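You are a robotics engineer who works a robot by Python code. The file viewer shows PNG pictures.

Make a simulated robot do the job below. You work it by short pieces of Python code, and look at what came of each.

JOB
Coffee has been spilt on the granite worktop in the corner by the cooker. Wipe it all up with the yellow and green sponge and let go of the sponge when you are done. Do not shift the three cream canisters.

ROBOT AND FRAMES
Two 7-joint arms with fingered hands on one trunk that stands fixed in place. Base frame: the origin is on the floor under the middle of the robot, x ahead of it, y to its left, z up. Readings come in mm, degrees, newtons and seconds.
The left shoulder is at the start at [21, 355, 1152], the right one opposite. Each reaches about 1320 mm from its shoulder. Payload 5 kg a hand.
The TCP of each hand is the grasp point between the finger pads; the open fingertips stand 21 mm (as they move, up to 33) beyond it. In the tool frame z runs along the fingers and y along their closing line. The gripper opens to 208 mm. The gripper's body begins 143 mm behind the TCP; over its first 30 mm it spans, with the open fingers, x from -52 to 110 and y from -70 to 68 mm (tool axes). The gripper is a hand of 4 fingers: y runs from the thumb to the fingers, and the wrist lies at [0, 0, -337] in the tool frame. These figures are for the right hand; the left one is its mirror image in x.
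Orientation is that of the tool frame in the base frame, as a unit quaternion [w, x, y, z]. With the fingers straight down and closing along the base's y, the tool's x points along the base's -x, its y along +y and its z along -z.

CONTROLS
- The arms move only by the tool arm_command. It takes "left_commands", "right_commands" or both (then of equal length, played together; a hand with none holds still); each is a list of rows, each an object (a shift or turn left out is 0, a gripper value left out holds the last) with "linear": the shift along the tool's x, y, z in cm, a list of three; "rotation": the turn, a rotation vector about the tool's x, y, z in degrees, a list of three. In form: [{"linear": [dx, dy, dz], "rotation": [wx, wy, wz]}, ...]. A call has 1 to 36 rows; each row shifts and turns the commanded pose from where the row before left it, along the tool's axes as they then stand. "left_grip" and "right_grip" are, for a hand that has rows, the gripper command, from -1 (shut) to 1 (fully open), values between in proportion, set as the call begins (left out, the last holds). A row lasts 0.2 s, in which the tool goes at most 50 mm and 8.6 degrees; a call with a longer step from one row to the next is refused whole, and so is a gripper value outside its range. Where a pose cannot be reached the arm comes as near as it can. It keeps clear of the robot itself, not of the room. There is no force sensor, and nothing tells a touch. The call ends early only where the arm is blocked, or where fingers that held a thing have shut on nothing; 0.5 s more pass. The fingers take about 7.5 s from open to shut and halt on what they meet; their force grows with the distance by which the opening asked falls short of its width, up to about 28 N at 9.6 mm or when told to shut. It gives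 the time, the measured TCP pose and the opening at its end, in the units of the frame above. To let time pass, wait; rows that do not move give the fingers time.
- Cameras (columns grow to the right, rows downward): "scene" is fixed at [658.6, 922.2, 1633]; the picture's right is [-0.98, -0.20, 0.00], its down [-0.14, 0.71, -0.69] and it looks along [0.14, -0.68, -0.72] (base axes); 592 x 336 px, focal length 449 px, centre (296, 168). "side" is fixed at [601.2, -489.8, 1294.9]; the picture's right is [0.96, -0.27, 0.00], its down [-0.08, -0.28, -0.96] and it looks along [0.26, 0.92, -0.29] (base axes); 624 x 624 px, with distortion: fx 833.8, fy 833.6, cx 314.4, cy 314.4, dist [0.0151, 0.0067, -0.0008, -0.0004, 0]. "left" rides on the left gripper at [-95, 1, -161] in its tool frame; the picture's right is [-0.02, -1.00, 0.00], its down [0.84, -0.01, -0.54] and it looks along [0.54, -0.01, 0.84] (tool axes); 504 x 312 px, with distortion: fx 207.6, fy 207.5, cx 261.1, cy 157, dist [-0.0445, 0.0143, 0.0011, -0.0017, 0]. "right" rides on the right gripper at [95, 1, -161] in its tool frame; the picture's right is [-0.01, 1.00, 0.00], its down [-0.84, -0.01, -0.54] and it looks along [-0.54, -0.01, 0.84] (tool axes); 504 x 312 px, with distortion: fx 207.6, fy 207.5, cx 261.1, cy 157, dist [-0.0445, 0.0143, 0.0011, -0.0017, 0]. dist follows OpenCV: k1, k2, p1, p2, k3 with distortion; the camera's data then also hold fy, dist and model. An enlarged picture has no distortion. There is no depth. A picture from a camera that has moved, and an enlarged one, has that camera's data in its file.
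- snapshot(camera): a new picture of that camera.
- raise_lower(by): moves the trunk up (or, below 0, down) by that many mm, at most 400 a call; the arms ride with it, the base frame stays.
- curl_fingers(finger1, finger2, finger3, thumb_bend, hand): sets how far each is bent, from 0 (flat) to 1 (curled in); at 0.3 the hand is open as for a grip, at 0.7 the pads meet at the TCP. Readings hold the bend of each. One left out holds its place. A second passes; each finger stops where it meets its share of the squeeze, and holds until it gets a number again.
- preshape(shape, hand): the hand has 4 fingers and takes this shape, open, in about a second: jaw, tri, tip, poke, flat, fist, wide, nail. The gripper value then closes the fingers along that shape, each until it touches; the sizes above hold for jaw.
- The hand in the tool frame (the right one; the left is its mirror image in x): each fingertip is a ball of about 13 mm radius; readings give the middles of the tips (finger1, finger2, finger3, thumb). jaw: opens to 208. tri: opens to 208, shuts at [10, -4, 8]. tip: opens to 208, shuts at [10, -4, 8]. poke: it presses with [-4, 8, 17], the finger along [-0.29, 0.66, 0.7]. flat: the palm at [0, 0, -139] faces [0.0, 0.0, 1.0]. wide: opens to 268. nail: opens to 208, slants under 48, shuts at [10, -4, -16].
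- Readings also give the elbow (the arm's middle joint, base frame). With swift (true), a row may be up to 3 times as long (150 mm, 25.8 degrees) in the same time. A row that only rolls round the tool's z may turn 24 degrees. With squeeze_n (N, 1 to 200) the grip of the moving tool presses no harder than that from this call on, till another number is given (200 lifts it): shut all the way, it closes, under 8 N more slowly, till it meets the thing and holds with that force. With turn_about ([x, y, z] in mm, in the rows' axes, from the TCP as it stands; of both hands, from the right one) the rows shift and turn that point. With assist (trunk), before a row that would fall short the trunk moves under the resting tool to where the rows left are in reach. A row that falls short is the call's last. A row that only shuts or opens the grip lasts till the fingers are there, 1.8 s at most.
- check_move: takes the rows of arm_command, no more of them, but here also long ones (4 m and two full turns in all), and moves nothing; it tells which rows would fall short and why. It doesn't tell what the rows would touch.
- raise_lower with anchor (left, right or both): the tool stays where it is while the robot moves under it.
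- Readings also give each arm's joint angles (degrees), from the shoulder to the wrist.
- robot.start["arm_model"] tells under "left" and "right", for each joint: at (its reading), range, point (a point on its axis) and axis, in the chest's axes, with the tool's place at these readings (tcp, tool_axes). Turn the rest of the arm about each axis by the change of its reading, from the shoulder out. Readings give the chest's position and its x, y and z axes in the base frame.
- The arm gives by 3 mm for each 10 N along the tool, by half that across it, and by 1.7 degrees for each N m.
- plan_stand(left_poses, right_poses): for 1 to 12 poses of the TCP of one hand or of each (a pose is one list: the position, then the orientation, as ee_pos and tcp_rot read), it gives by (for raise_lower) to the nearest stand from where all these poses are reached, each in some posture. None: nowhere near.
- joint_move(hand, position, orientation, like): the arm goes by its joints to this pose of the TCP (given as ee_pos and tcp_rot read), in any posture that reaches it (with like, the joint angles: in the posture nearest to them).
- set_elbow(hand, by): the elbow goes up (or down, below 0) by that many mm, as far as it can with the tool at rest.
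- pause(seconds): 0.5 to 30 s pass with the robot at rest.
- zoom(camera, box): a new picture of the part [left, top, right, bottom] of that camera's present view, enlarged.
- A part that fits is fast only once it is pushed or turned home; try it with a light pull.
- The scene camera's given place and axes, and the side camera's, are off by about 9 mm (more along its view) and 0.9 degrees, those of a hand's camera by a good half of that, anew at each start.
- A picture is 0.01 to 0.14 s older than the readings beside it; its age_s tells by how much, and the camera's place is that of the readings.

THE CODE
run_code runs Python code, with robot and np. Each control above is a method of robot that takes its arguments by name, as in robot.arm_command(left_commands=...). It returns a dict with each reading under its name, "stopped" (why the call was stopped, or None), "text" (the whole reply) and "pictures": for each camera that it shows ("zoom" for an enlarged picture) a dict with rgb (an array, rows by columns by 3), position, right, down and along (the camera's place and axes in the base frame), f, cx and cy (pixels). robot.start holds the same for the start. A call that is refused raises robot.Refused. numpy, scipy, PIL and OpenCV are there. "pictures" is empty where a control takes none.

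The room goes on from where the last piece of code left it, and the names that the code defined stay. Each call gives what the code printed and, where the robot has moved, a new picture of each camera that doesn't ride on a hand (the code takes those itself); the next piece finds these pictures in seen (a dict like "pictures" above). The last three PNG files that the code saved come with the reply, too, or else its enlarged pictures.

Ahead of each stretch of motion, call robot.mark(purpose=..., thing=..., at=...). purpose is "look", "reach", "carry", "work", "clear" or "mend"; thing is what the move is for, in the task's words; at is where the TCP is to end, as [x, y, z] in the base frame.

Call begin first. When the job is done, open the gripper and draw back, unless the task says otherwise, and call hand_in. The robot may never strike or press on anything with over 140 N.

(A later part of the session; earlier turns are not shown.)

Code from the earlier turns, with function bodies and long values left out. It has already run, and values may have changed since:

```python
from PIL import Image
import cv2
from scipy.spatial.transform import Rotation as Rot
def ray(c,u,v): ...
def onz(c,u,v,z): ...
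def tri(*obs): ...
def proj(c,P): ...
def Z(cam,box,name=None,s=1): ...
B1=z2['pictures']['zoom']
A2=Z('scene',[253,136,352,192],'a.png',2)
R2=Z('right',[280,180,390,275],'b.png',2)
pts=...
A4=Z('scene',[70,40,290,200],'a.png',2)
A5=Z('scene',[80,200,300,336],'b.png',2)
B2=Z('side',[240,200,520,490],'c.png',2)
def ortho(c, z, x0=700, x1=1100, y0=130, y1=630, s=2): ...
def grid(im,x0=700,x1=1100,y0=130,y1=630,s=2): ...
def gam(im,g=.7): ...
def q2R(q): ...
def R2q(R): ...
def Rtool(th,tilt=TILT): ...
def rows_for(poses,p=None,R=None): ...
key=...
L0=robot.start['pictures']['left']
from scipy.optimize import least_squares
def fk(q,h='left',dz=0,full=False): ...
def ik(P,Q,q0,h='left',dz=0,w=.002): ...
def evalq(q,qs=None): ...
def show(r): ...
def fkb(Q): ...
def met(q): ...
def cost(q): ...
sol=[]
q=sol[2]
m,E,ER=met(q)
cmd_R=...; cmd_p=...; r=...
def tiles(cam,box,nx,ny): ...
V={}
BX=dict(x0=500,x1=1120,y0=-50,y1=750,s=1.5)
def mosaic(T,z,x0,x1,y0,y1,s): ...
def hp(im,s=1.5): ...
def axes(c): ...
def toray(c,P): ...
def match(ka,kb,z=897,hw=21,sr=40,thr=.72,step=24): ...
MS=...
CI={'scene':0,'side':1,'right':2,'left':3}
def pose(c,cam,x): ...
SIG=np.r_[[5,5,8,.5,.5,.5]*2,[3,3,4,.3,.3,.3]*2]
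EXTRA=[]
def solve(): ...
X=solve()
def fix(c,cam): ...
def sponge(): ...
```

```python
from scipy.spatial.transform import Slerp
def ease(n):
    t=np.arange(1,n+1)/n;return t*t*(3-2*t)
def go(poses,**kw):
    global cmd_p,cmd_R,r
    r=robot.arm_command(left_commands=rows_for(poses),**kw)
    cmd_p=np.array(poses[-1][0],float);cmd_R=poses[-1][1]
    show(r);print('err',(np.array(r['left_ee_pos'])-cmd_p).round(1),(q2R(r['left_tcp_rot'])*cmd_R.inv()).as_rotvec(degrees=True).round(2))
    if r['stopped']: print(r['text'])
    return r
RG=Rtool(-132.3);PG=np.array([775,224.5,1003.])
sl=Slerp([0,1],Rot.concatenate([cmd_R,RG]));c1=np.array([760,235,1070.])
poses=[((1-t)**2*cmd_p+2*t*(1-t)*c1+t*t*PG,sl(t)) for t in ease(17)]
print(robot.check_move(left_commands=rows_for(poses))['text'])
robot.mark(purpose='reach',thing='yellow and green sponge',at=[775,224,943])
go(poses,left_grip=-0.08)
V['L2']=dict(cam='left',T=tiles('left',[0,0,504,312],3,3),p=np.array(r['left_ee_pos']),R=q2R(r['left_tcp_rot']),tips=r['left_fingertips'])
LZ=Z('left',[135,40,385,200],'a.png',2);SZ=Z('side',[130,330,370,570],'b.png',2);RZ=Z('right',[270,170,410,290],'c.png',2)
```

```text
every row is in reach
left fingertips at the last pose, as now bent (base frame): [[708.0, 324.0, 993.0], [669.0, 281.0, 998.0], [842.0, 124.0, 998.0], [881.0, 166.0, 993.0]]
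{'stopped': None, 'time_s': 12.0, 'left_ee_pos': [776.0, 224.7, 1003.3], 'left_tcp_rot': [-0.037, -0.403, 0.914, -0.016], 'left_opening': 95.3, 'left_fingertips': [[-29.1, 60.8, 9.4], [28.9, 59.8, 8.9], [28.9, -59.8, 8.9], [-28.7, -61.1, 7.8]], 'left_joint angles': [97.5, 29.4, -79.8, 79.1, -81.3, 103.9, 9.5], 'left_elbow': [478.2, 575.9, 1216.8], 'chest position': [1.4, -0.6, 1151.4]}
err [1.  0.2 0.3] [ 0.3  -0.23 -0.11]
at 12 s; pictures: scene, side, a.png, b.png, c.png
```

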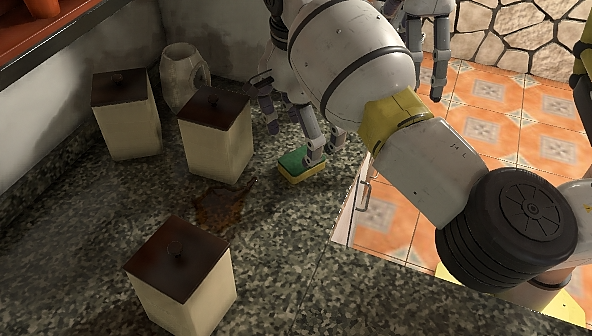

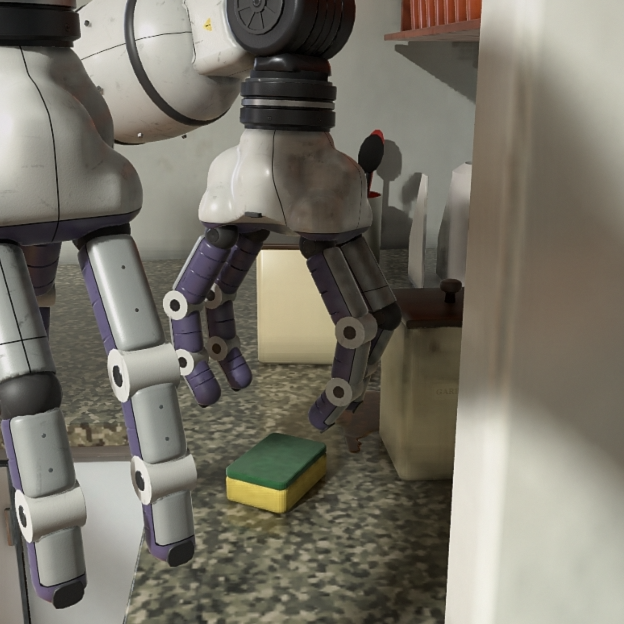

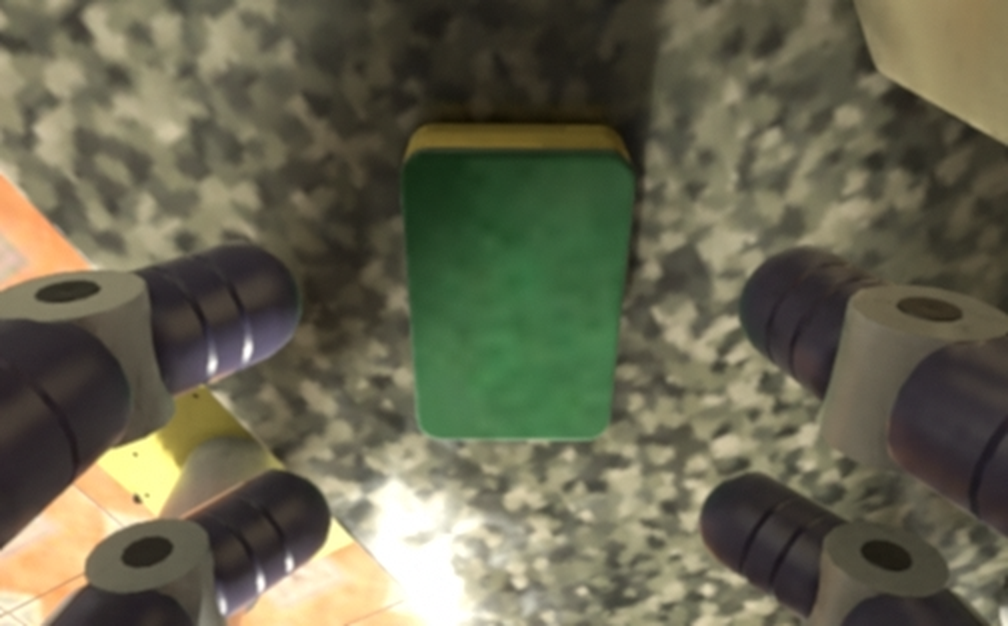

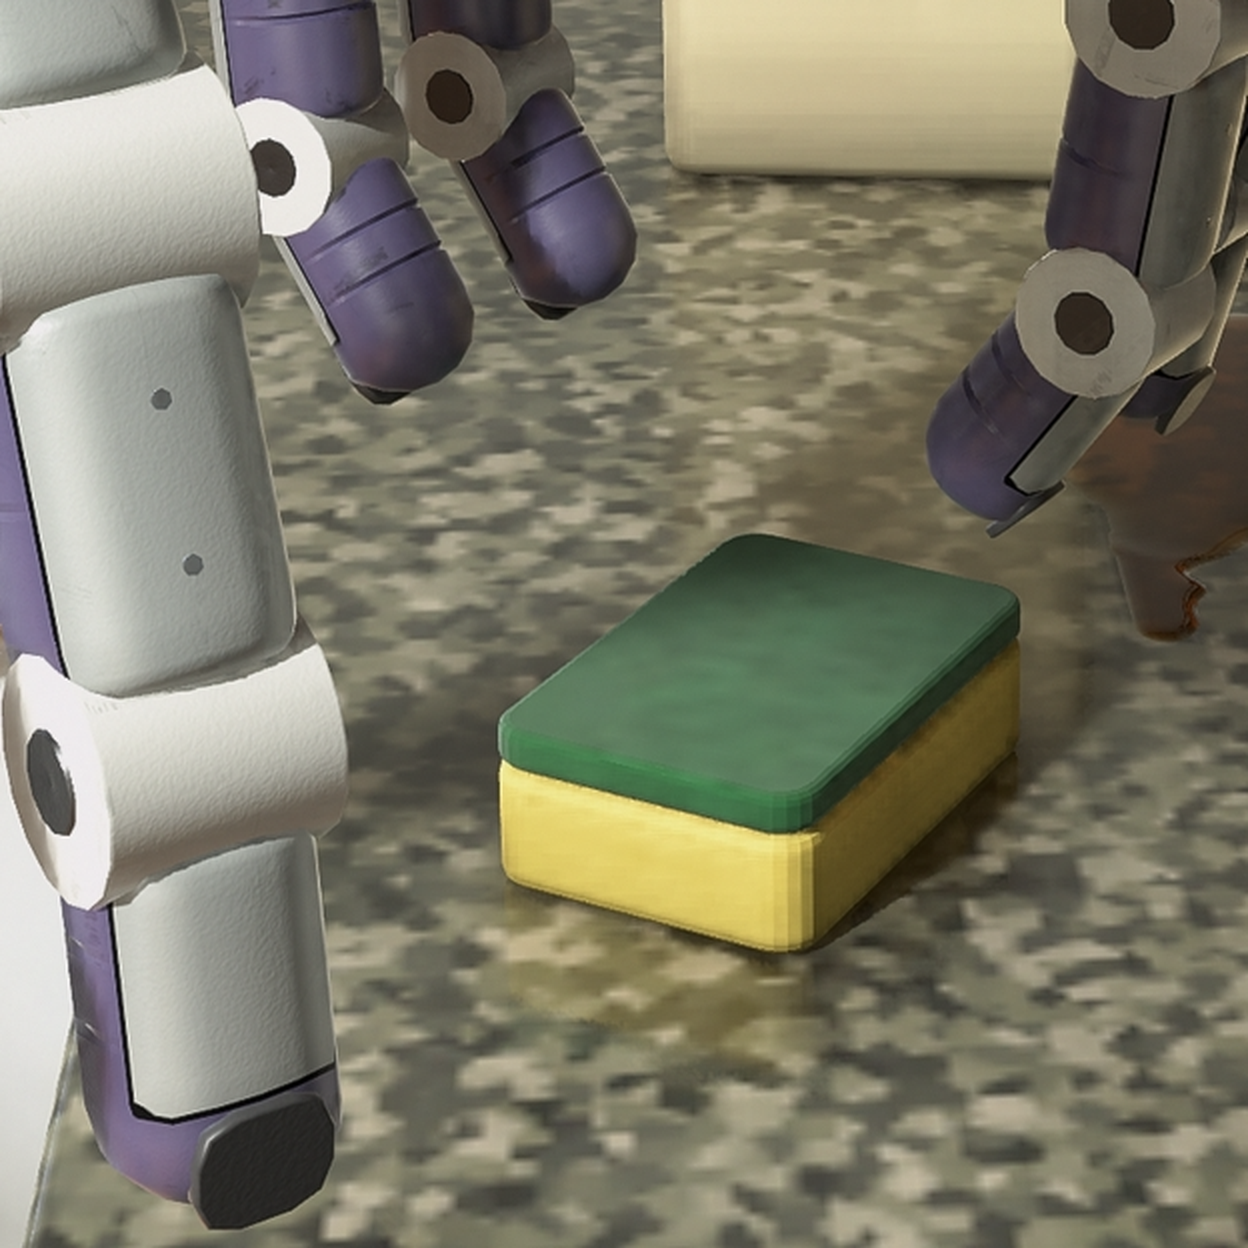

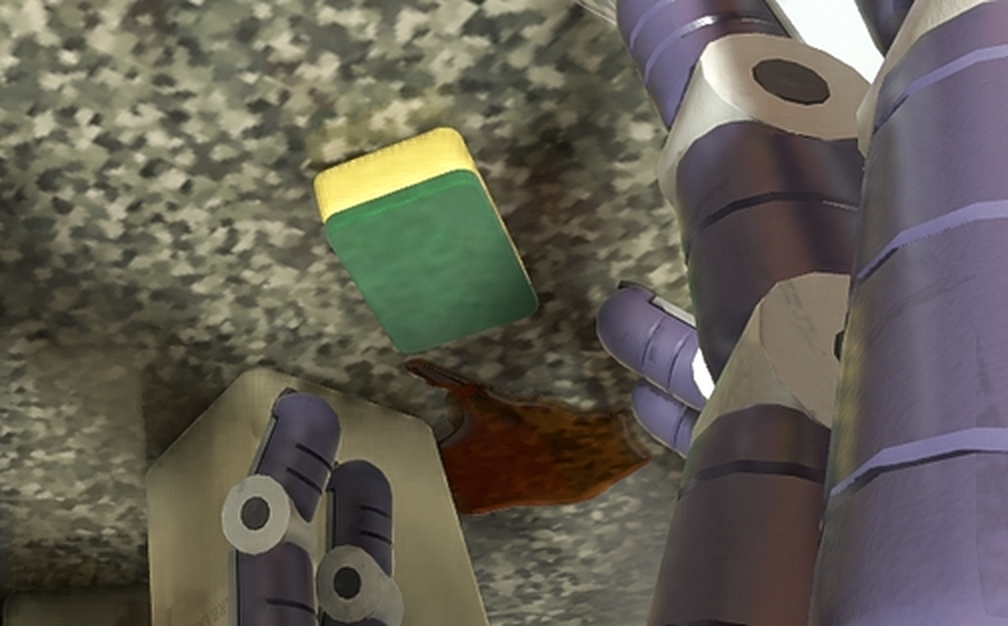

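```python
MS+= [m for m in (match('scene','L2',z=902),match('L1','L2',z=902),match('right','L2',z=902)) if m]
TW=V['L2']['p']+V['L2']['R'].apply(np.array(V['L2']['tips']))
tobs=[(LZ,'left',0,245,299),(LZ,'left',3,797,303),(LZ,'left',1,280,522),(LZ,'left',2,750,524),(SZ,'side',1,401,319),(SZ,'side',0,569,239),(SZ,'side',2,1003,445),(RZ,'right',1,632,321),(RZ,'right',2,305,430)]
def tipres(x):
    o=[]
    for c,cam,i,u,v in tobs:
        p,M=pose(c,cam,x);d=(TW[i]-p)@M
        o+=[d[0]-d[2]*(u/2-c['cx'])/c['f'],d[1]-d[2]*(v/2-c['cy'])/c['f']]
    return np.array(o)/.7
EXTRA=[];X=solve();print('tips (unused)',(tipres(X)*.7).round(1))
EXTRA=[tipres];X=solve();print('tips',(tipres(X)*.7).round(1));sponge()
def circ(c,cam,TW,name,s=2):
    c=fix(c,cam);im=np.array(Image.fromarray(gam(c['rgb'])).resize((c['rgb'].shape[1]*s,c['rgb'].shape[0]*s),Image.LANCZOS))
    for P in TW:
        d=P-c['position'];d/=np.linalg.norm(d);a=np.cross(d,[0,1,.3]);a/=np.linalg.norm(a);b=np.cross(d,a);t=np.linspace(0,6.283,40)[:,None]
        for u,v in proj(c,P+13*(np.cos(t)*a+np.sin(t)*b))*s: cv2.circle(im,(int(u),int(v)),1,(255,0,0),-1)
    Image.fromarray(im).save(name)
circ(LZ,'left',TW,'a.png');circ(SZ,'side',TW,'b.png');circ(RZ,'right',TW,'c.png')
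```

```text
scene L2 158 137 [-12.3 -18.8   0. ]
L1 L2 142 141 [1.1 0.  0. ]
right L2 156 148 [ 0.3 -0.5  0. ]
[[-1.58 -8.54 -6.48  0.08  1.09 -0.14]
 [ 1.78 -2.12 -2.74 -0.03  0.18 -0.24]
 [-1.8  -5.11  8.25 -0.3   0.37 -0.12]
 [-1.8  -1.53  8.47  0.05  0.07  0.3 ]] 
sd [[1.36 1.34 2.01 0.02 0.06 0.06]
 [1.85 1.4  2.59 0.03 0.09 0.04]
 [1.49 1.3  1.9  0.02 0.05 0.07]
 [0.98 1.59 1.22 0.04 0.06 0.07]] 
z 898.4 1.4
[[ 0.84  0.1  -0.24  0.06 -0.07  0.04]
 [-0.33 -0.01 -0.   -0.    0.05 -0.07]
 [-0.51 -0.02  0.3  -0.04  0.03  0.05]]
scene right [0.21 0.22]
scene L1 [0.2  0.18]
right L1 [0.16 0.17]
scene side [0.24 0.16]
scene L0 [0.22 0.22]
L1 L0 [0.23 0.18]
scene L2 [0.28 0.26]
L1 L2 [0.28 0.23]
right L2 [0.24 0.21]
tips (unused) [-2.4 -0.8  1.8  0.  -0.6 -1.7  0.2 -1.7  3.2 -2.4  1.9 -1.8  0.8 -3.
  3.2  6.5  2.6  3.5]
[[-3.43 -8.67 -7.45  0.08  1.06 -0.17]
 [ 3.51 -4.65  1.87 -0.01  0.14 -0.25]
 [ 0.2  -1.11  8.69 -0.3   0.39 -0.15]
 [-1.93 -2.68  5.33  0.05  0.07  0.26]] 
sd [[0.93 0.54 1.25 0.02 0.05 0.06]
 [1.11 0.54 1.33 0.03 0.08 0.04]
 [0.6  0.43 0.63 0.02 0.04 0.06]
 [0.32 0.35 0.47 0.04 0.06 0.07]] 
z 900.9 0.4
[[ 1.52 -0.36 -0.18  0.05 -0.1   0.06]
 [-0.41  0.39 -0.08  0.04  0.06 -0.07]
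 [-0.54  0.27  0.44 -0.06  0.01  0.06]]
scene right [0.21 0.22]
scene L1 [0.2  0.17]
right L1 [0.16 0.17]
scene side [0.24 0.16]
scene L0 [0.22 0.23]
L1 L0 [0.23 0.18]
scene L2 [0.28 0.26]
L1 L2 [0.28 0.23]
right L2 [0.23 0.21]
tips [-1.3  0.9  0.8  1.8  0.5 -0.8 -0.6 -0.8  1.5  0.8  0.4  1.3 -0.3  0.3
  1.2  2.8  0.5 -0.2]
lowy (array([765.8, 166. , 932.2]), [0.4, 1.2, 1.3])
highx (array([827.7, 233. , 932.8]), [1.1, 0.4, 0.7])
highy (array([779.6, 275.6, 933.5]), [0.6, 0.4, 0.4])
lowx (array([717.8, 207.8, 932.7]), [1.4, 0.4, 1.1])
[772.725 220.6   932.8  ] 91.4804487308628 63.95312736684577 47.45877253103719 48.708720842419524
at 12 s; pictures: a.png, b.png, c.png
```

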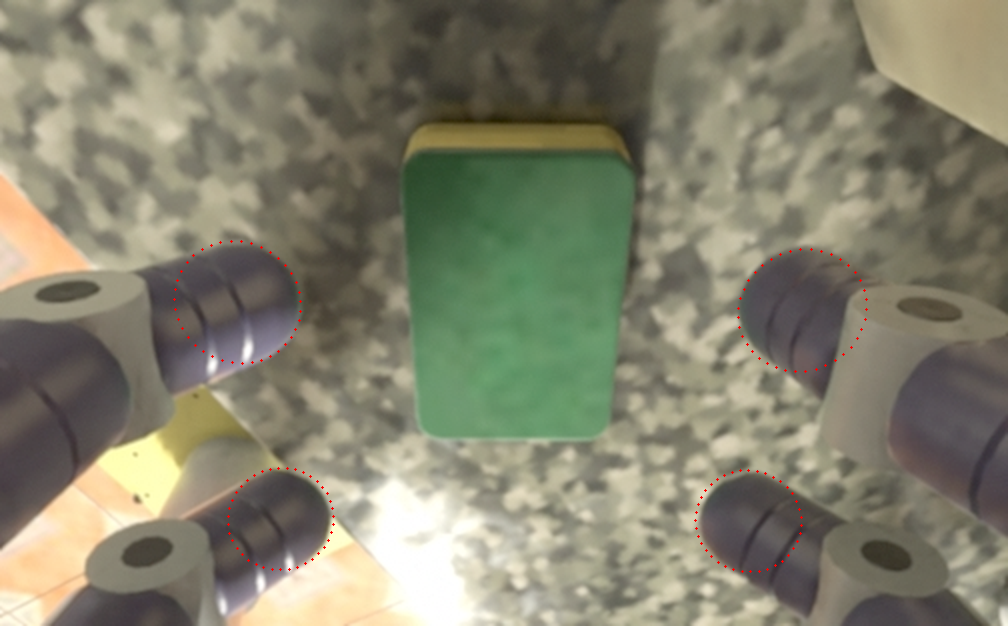

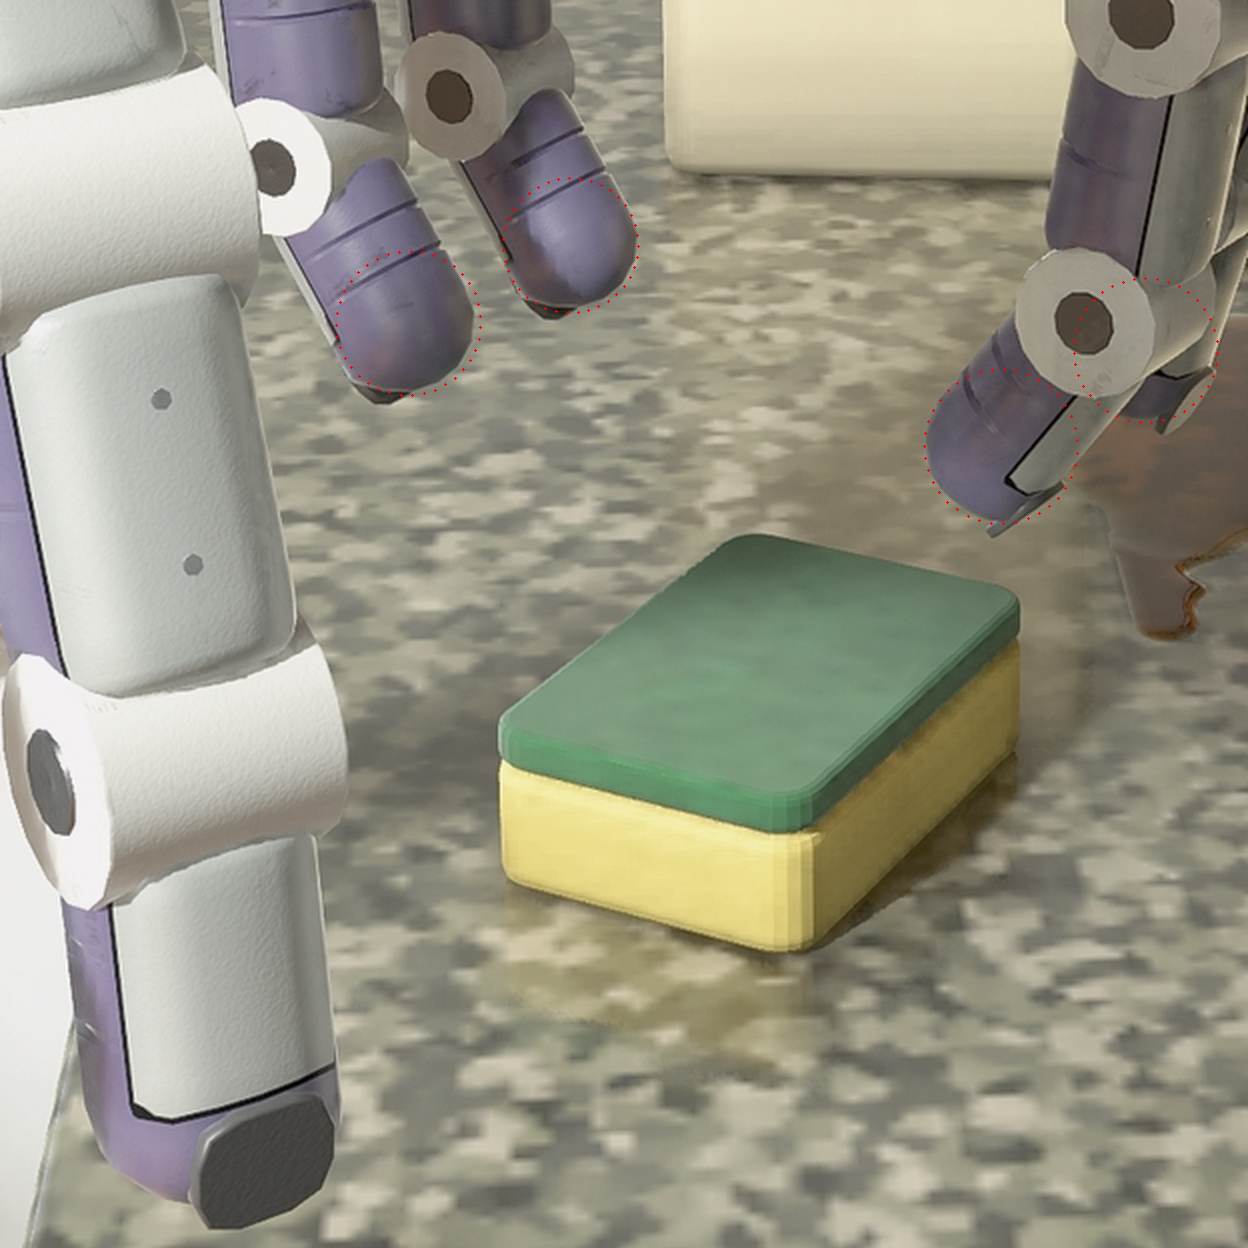

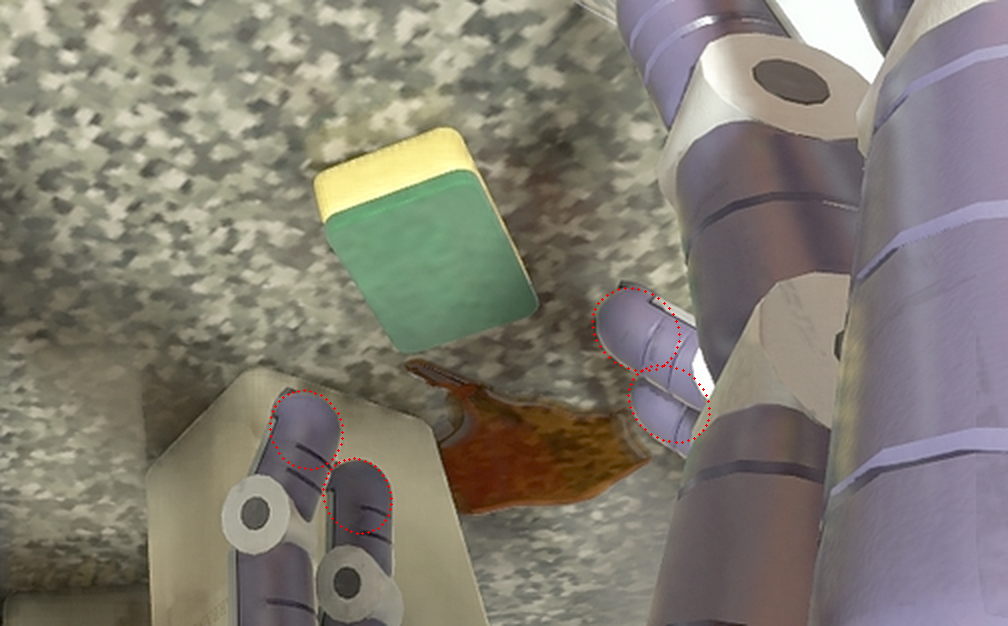

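```python
ZT=X[24]
a4=fix(A4,'scene');a5=fix(A5,'scene');b2=fix(B2,'side')
print('A lid',tri((a4,792/2,374/2),(b2,636/2,386/2)),tri((a4,889/2,234/2),(b2,740/2,520/2)))
print('A knob',tri((a4,731/2,244/2),(b2,929/2,365/2)))
print('C lid',tri((a5,792/2,214/2),(b2,90/2,193/2)),tri((a5,506/2,68/2),(b2,464/2,195/2)),tri((a5,258/2,330/2),(b2,470/2,122/2)),tri((a5,558/2,505/2),(b2,128/2,118/2)))
print('A lid z1068',[onz(a4,u/2,v/2,1068).round(1) for u,v in ((792,378),(891,235),(685,186),(573,320))])
print('B lid z1068',[onz(a4,u/2,v/2,1068).round(1) for u,v in ((457,246),(450,114),(225,141),(215,277))])
B3=dict(x0=820,x1=1060,y0=170,y1=480,s=4)
for k,n in (('scene','a.png'),('right','b.png')):
    Image.fromarray(grid(gam(mosaic([fix(c,k) for c in V[k]['T']],ZT,**B3)),**B3)).save(n)
HZ=Z('side',[130,120,450,440],'c.png',2)
```

```text
A lid (array([ 907. ,  303.8, 1067.2]), [0.3, 0.3]) (array([ 890. ,  194. , 1067.9]), [0.0, 0.0])
A knob (array([ 954.5,  240.1, 1085.9]), [0.1, 0.1])
C lid (array([ 825.6,  555.6, 1066.8]), [0.2, 0.2]) (array([ 932.8,  520.2, 1067.7]), [0.1, 0.1]) (array([ 968.4,  626.4, 1067.6]), [0.5, 0.5]) (array([ 861.2,  662. , 1067.8]), [0.2, 0.2])
A lid z1068 [array([ 905.6,  307.5, 1068. ]), array([ 888.8,  194.6, 1068. ]), array([1002. ,  177.1, 1068. ]), array([1018.3,  289.3, 1068. ])]
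B lid z1068 [array([1094.6,  247.7, 1068. ]), array([1145.1,  141.9, 1068. ]), array([1248.7,  189.7, 1068. ]), array([1197.7,  294.5, 1068. ])]
at 12 s; pictures: a.png, b.png, c.png
```

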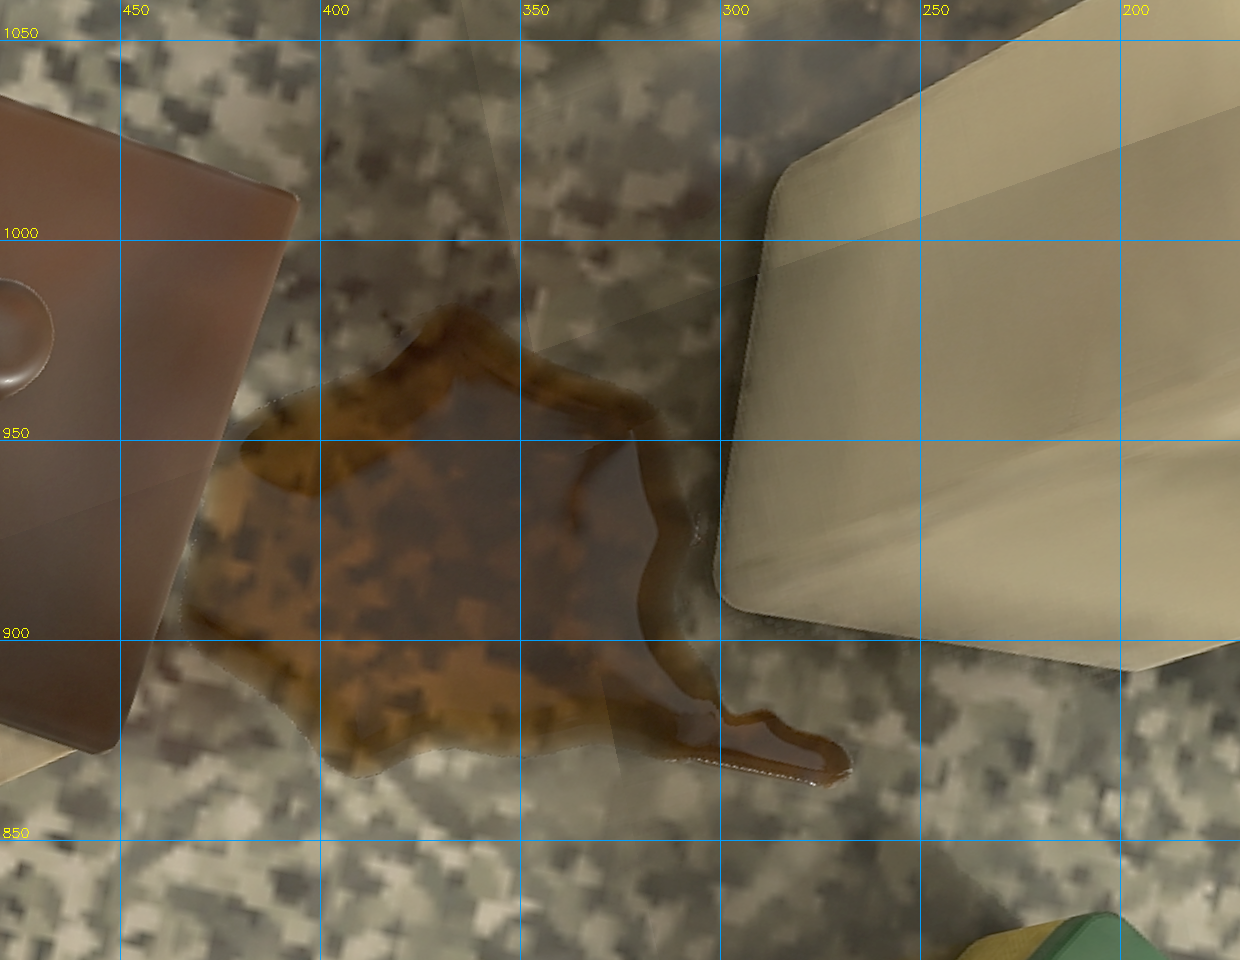

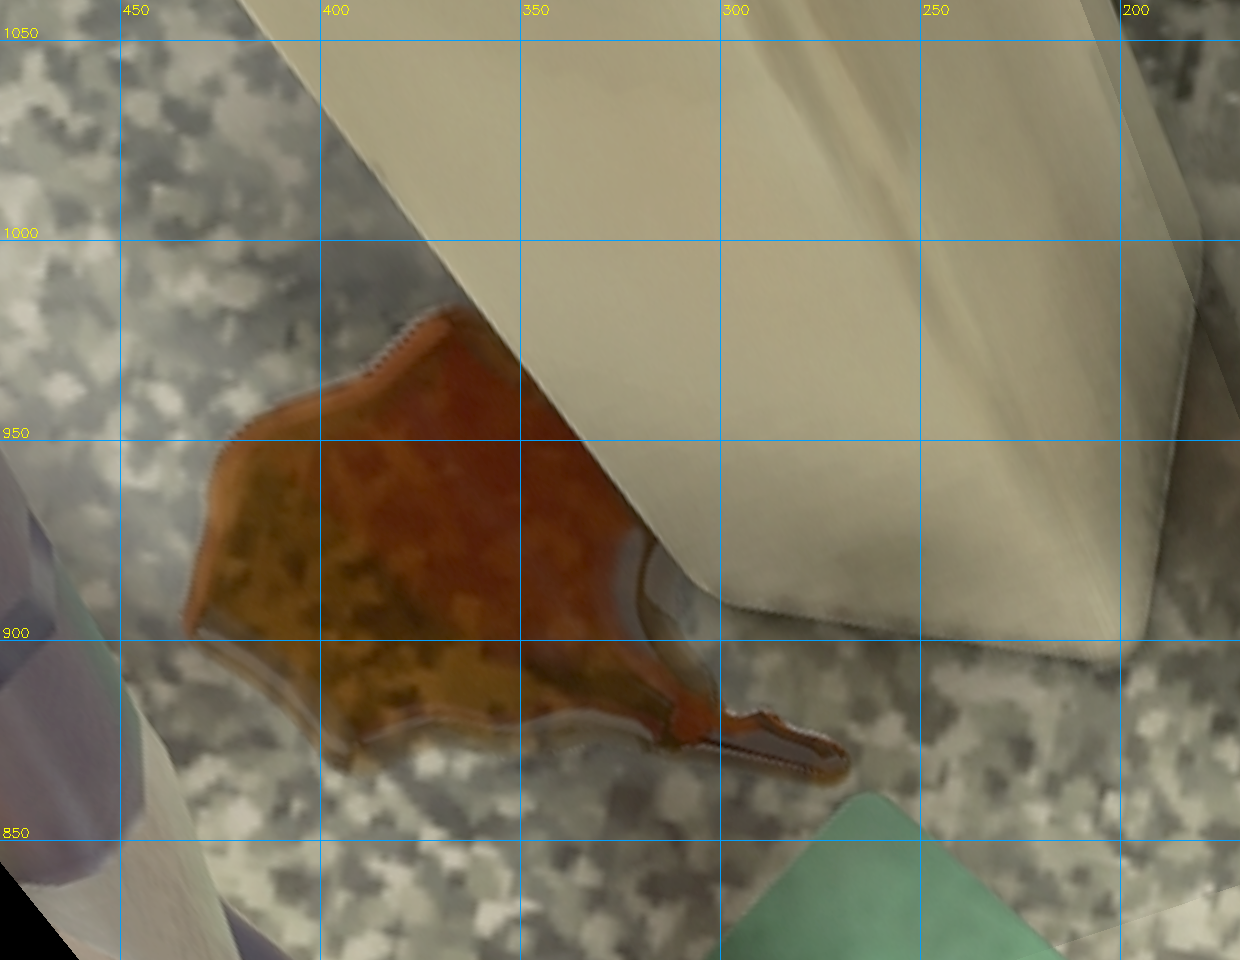

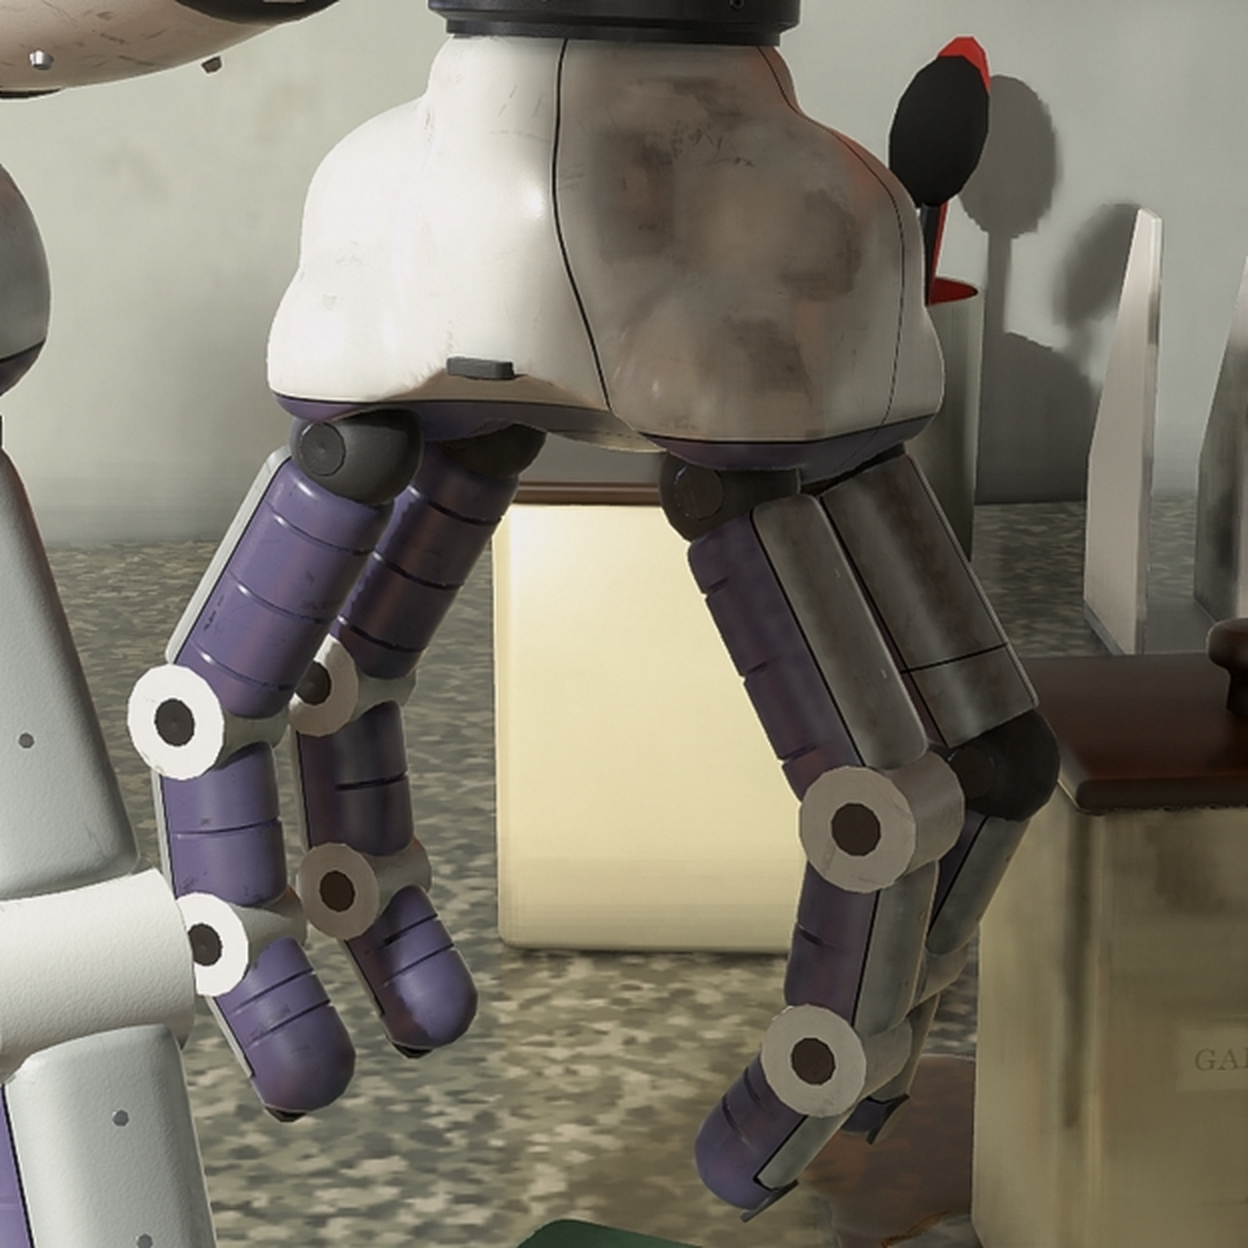

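```python
hz=fix(HZ,'side');p2,R2_=V['L2']['p'],V['L2']['R']
def ontoolx(c,u,v,x,p,R):
    o,d=ray(c,u,v);o=R.inv().apply(o-p);d=R.inv().apply(d);return (o+d*(x-o[0])/d[0]).round(1)
print('distal disc',R2_.inv().apply(tri((hz,812/2,1061/2),(fix(RZ,'right'),255/2,513/2))[0]-p2))
for n,u,v,x in (('f3 mid',856,829,45),('f3 mid rim',913,829,45),('f3 dist',812,1061,45),('f3 base',696,494,44),('thumb mid',1002,764,-29),('thumb rim',1059,764,-29),('f2 mid',174,722,45)):
    print(n,ontoolx(hz,u/2,v/2,x,p2,R2_))
TH0=-132.2;RG=Rtool(TH0);w0=np.array([np.cos(np.radians(TH0)),np.sin(np.radians(TH0)),0])
SC=np.array([772.7,220.6,0]);G=SC-5.*w0+[0,0,931.3]
print('G',G,'corner in tool',RG.inv().apply(np.array([[889,194,1000],[906,307,1068]])-G))
lz=fix(LZ,'left');cs=np.array([onz(lz,u/2,v/2,932.8) for u,v in((402,153),(637,154),(610,440),(417,439))]);print(cs.round(1),cs.mean(0))
```

```text
distal disc [ 42.49335501 -79.83161742 -20.5887746 ]
f3 mid [ 45.  -88.5 -74.7]
f3 mid rim [  45.  -101.5  -76.7]
f3 dist [ 45.  -80.9 -21.5]
f3 base [  44.   -46.8 -142.2]
thumb mid [-29.  -92.6 -75.5]
thumb rim [ -29.  -106.5  -77.4]
f2 mid [ 45.   87.7 -74.4]
G [776.05860295 224.30402298 931.3       ] corner in tool [[ -47.22483988 -104.02334222  -73.09406097]
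 [-136.06641975  -40.71259377 -149.12644101]]
[[782.7 277.2 932.8]
 [828.9 235.3 932.8]
 [766.5 165.4 932.8]
 [718.5 209.3 932.8]] [774.15863127 221.78440269 932.8       ]
at 12 s; pictures: none, as the robot has not moved
```

```python
SC=np.array([773.2,221.0,0]);y0=RG.as_matrix()[:,1]
G=SC-2.5*w0+.7*y0+[0,0,931.0]-np.array([.8,.2,0])
mid=(cmd_p+G)/2+10*w0+6*y0+[0,0,22]
poses=[((1-t)**2*cmd_p+2*t*(1-t)*mid+t*t*G,RG) for t in ease(8)]
robot.mark(purpose='reach',thing='yellow and green sponge',at=G.tolist())
go(poses,left_grip=-0.23)
Z('left',[135,40,385,200],'a.png',2);Z('side',[170,290,450,570],'b.png',2);Z('scene',[150,70,370,200],'c.png',2)
```

```text
{'stopped': None, 'time_s': 13.9, 'left_ee_pos': [773.7, 223.4, 930.0], 'left_tcp_rot': [-0.04, -0.404, 0.914, -0.017], 'left_opening': 80.9, 'left_fingertips': [[-28.6, 53.5, 8.0], [29.3, 52.4, 7.8], [28.9, -52.2, 8.4], [-29.1, -53.0, 9.0]], 'left_joint angles': [93.1, 30.7, -81.2, 82.0, -84.0, 99.7, 10.0], 'left_elbow': [476.8, 583.5, 1180.4], 'chest position': [1.4, -0.6, 1151.4]}
err [ 0.1  0.3 -1. ] [ 0.06  0.04 -0.11]
at 14 s; pictures: scene, side, a.png, b.png, c.png
```

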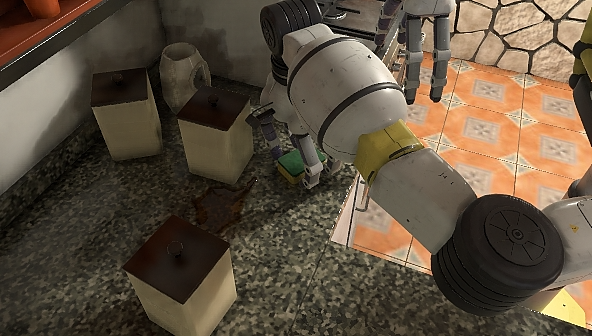

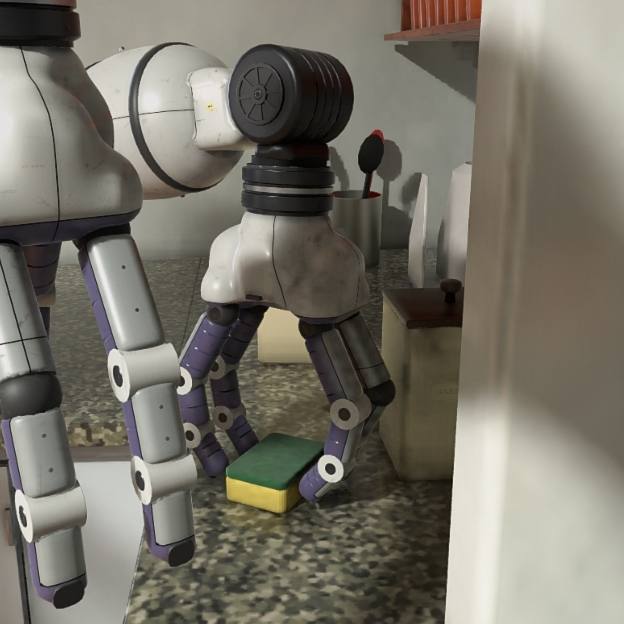

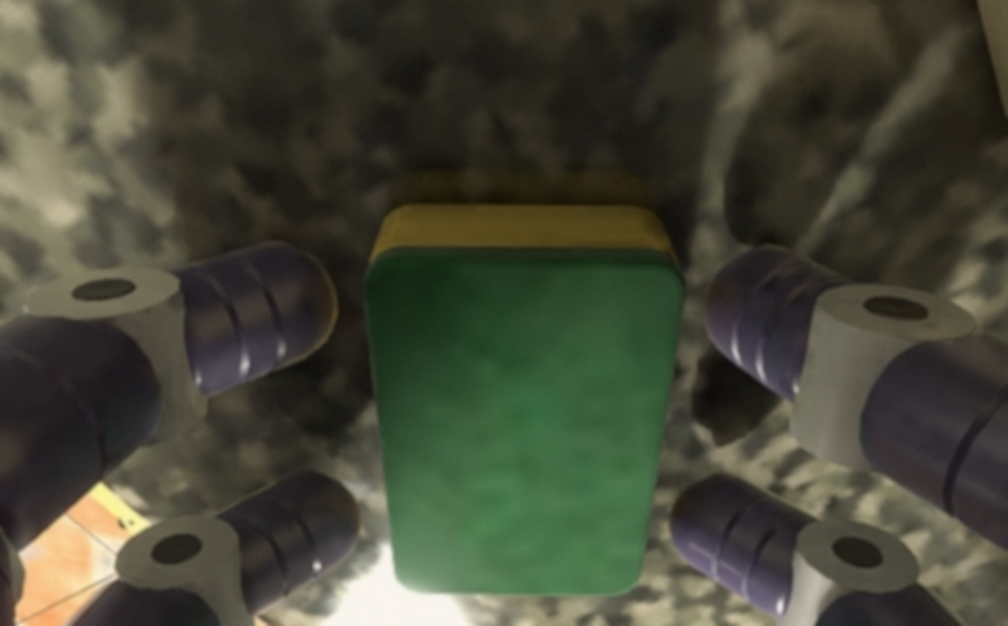

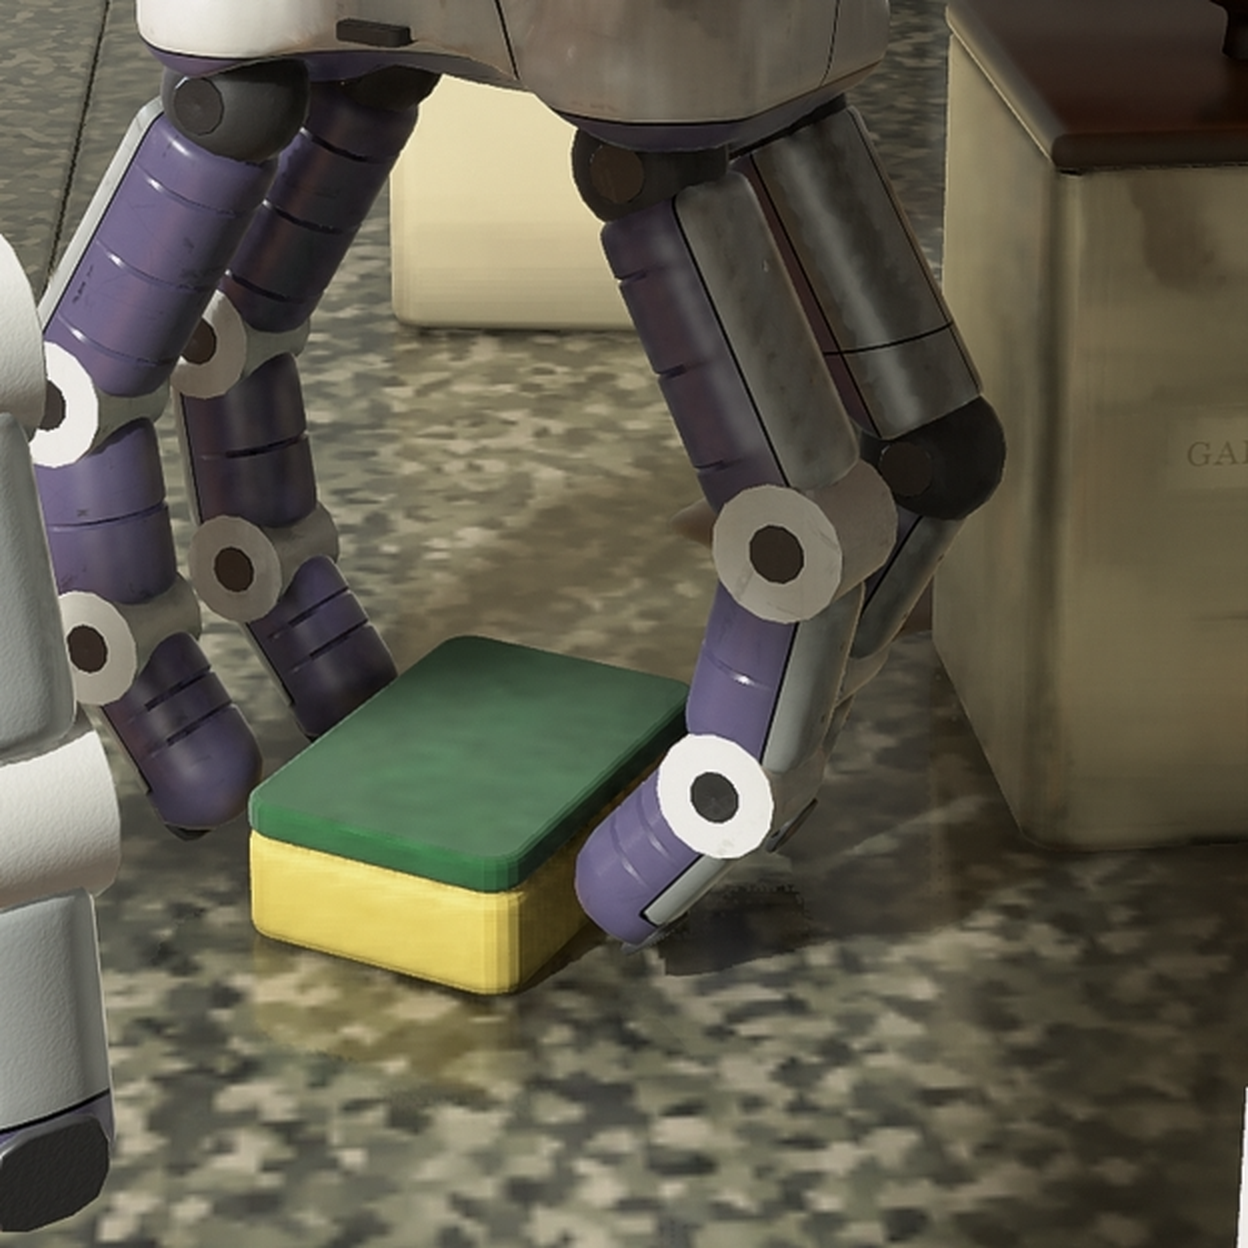

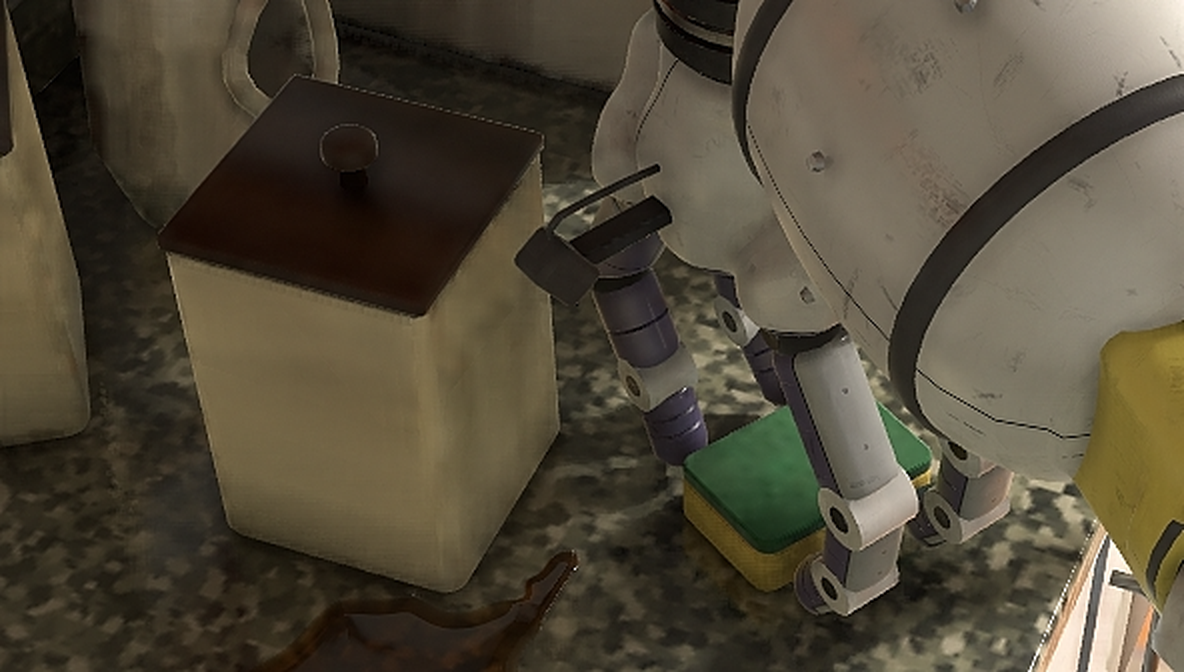

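```python
go([(cmd_p,cmd_R)],left_grip=-1,squeeze_n=22)
LG=Z('left',[135,40,385,200],'a.png',2);SG=Z('side',[190,390,370,570],'b.png',2);AG=Z('scene',[250,130,360,195],'c.png',2)
```

```text
{'stopped': None, 'time_s': 16.4, 'left_ee_pos': [773.9, 222.7, 932.8], 'left_tcp_rot': [-0.039, -0.402, 0.915, -0.018], 'left_opening': 35.6, 'left_fingertips': [[-29.4, 22.1, 4.0], [28.8, 22.4, 3.9], [29.1, -20.3, 4.3], [-28.6, -24.2, 4.8]], 'left_joint angles': [93.2, 30.7, -81.2, 82.1, -84.0, 99.7, 10.1], 'left_elbow': [476.3, 581.9, 1182.0], 'chest position': [1.2, -0.6, 1151.5]}
err [ 0.3 -0.4  1.8] [-0.   -0.12 -0.36]
at 16 s; pictures: scene, side, a.png, b.png, c.png
```

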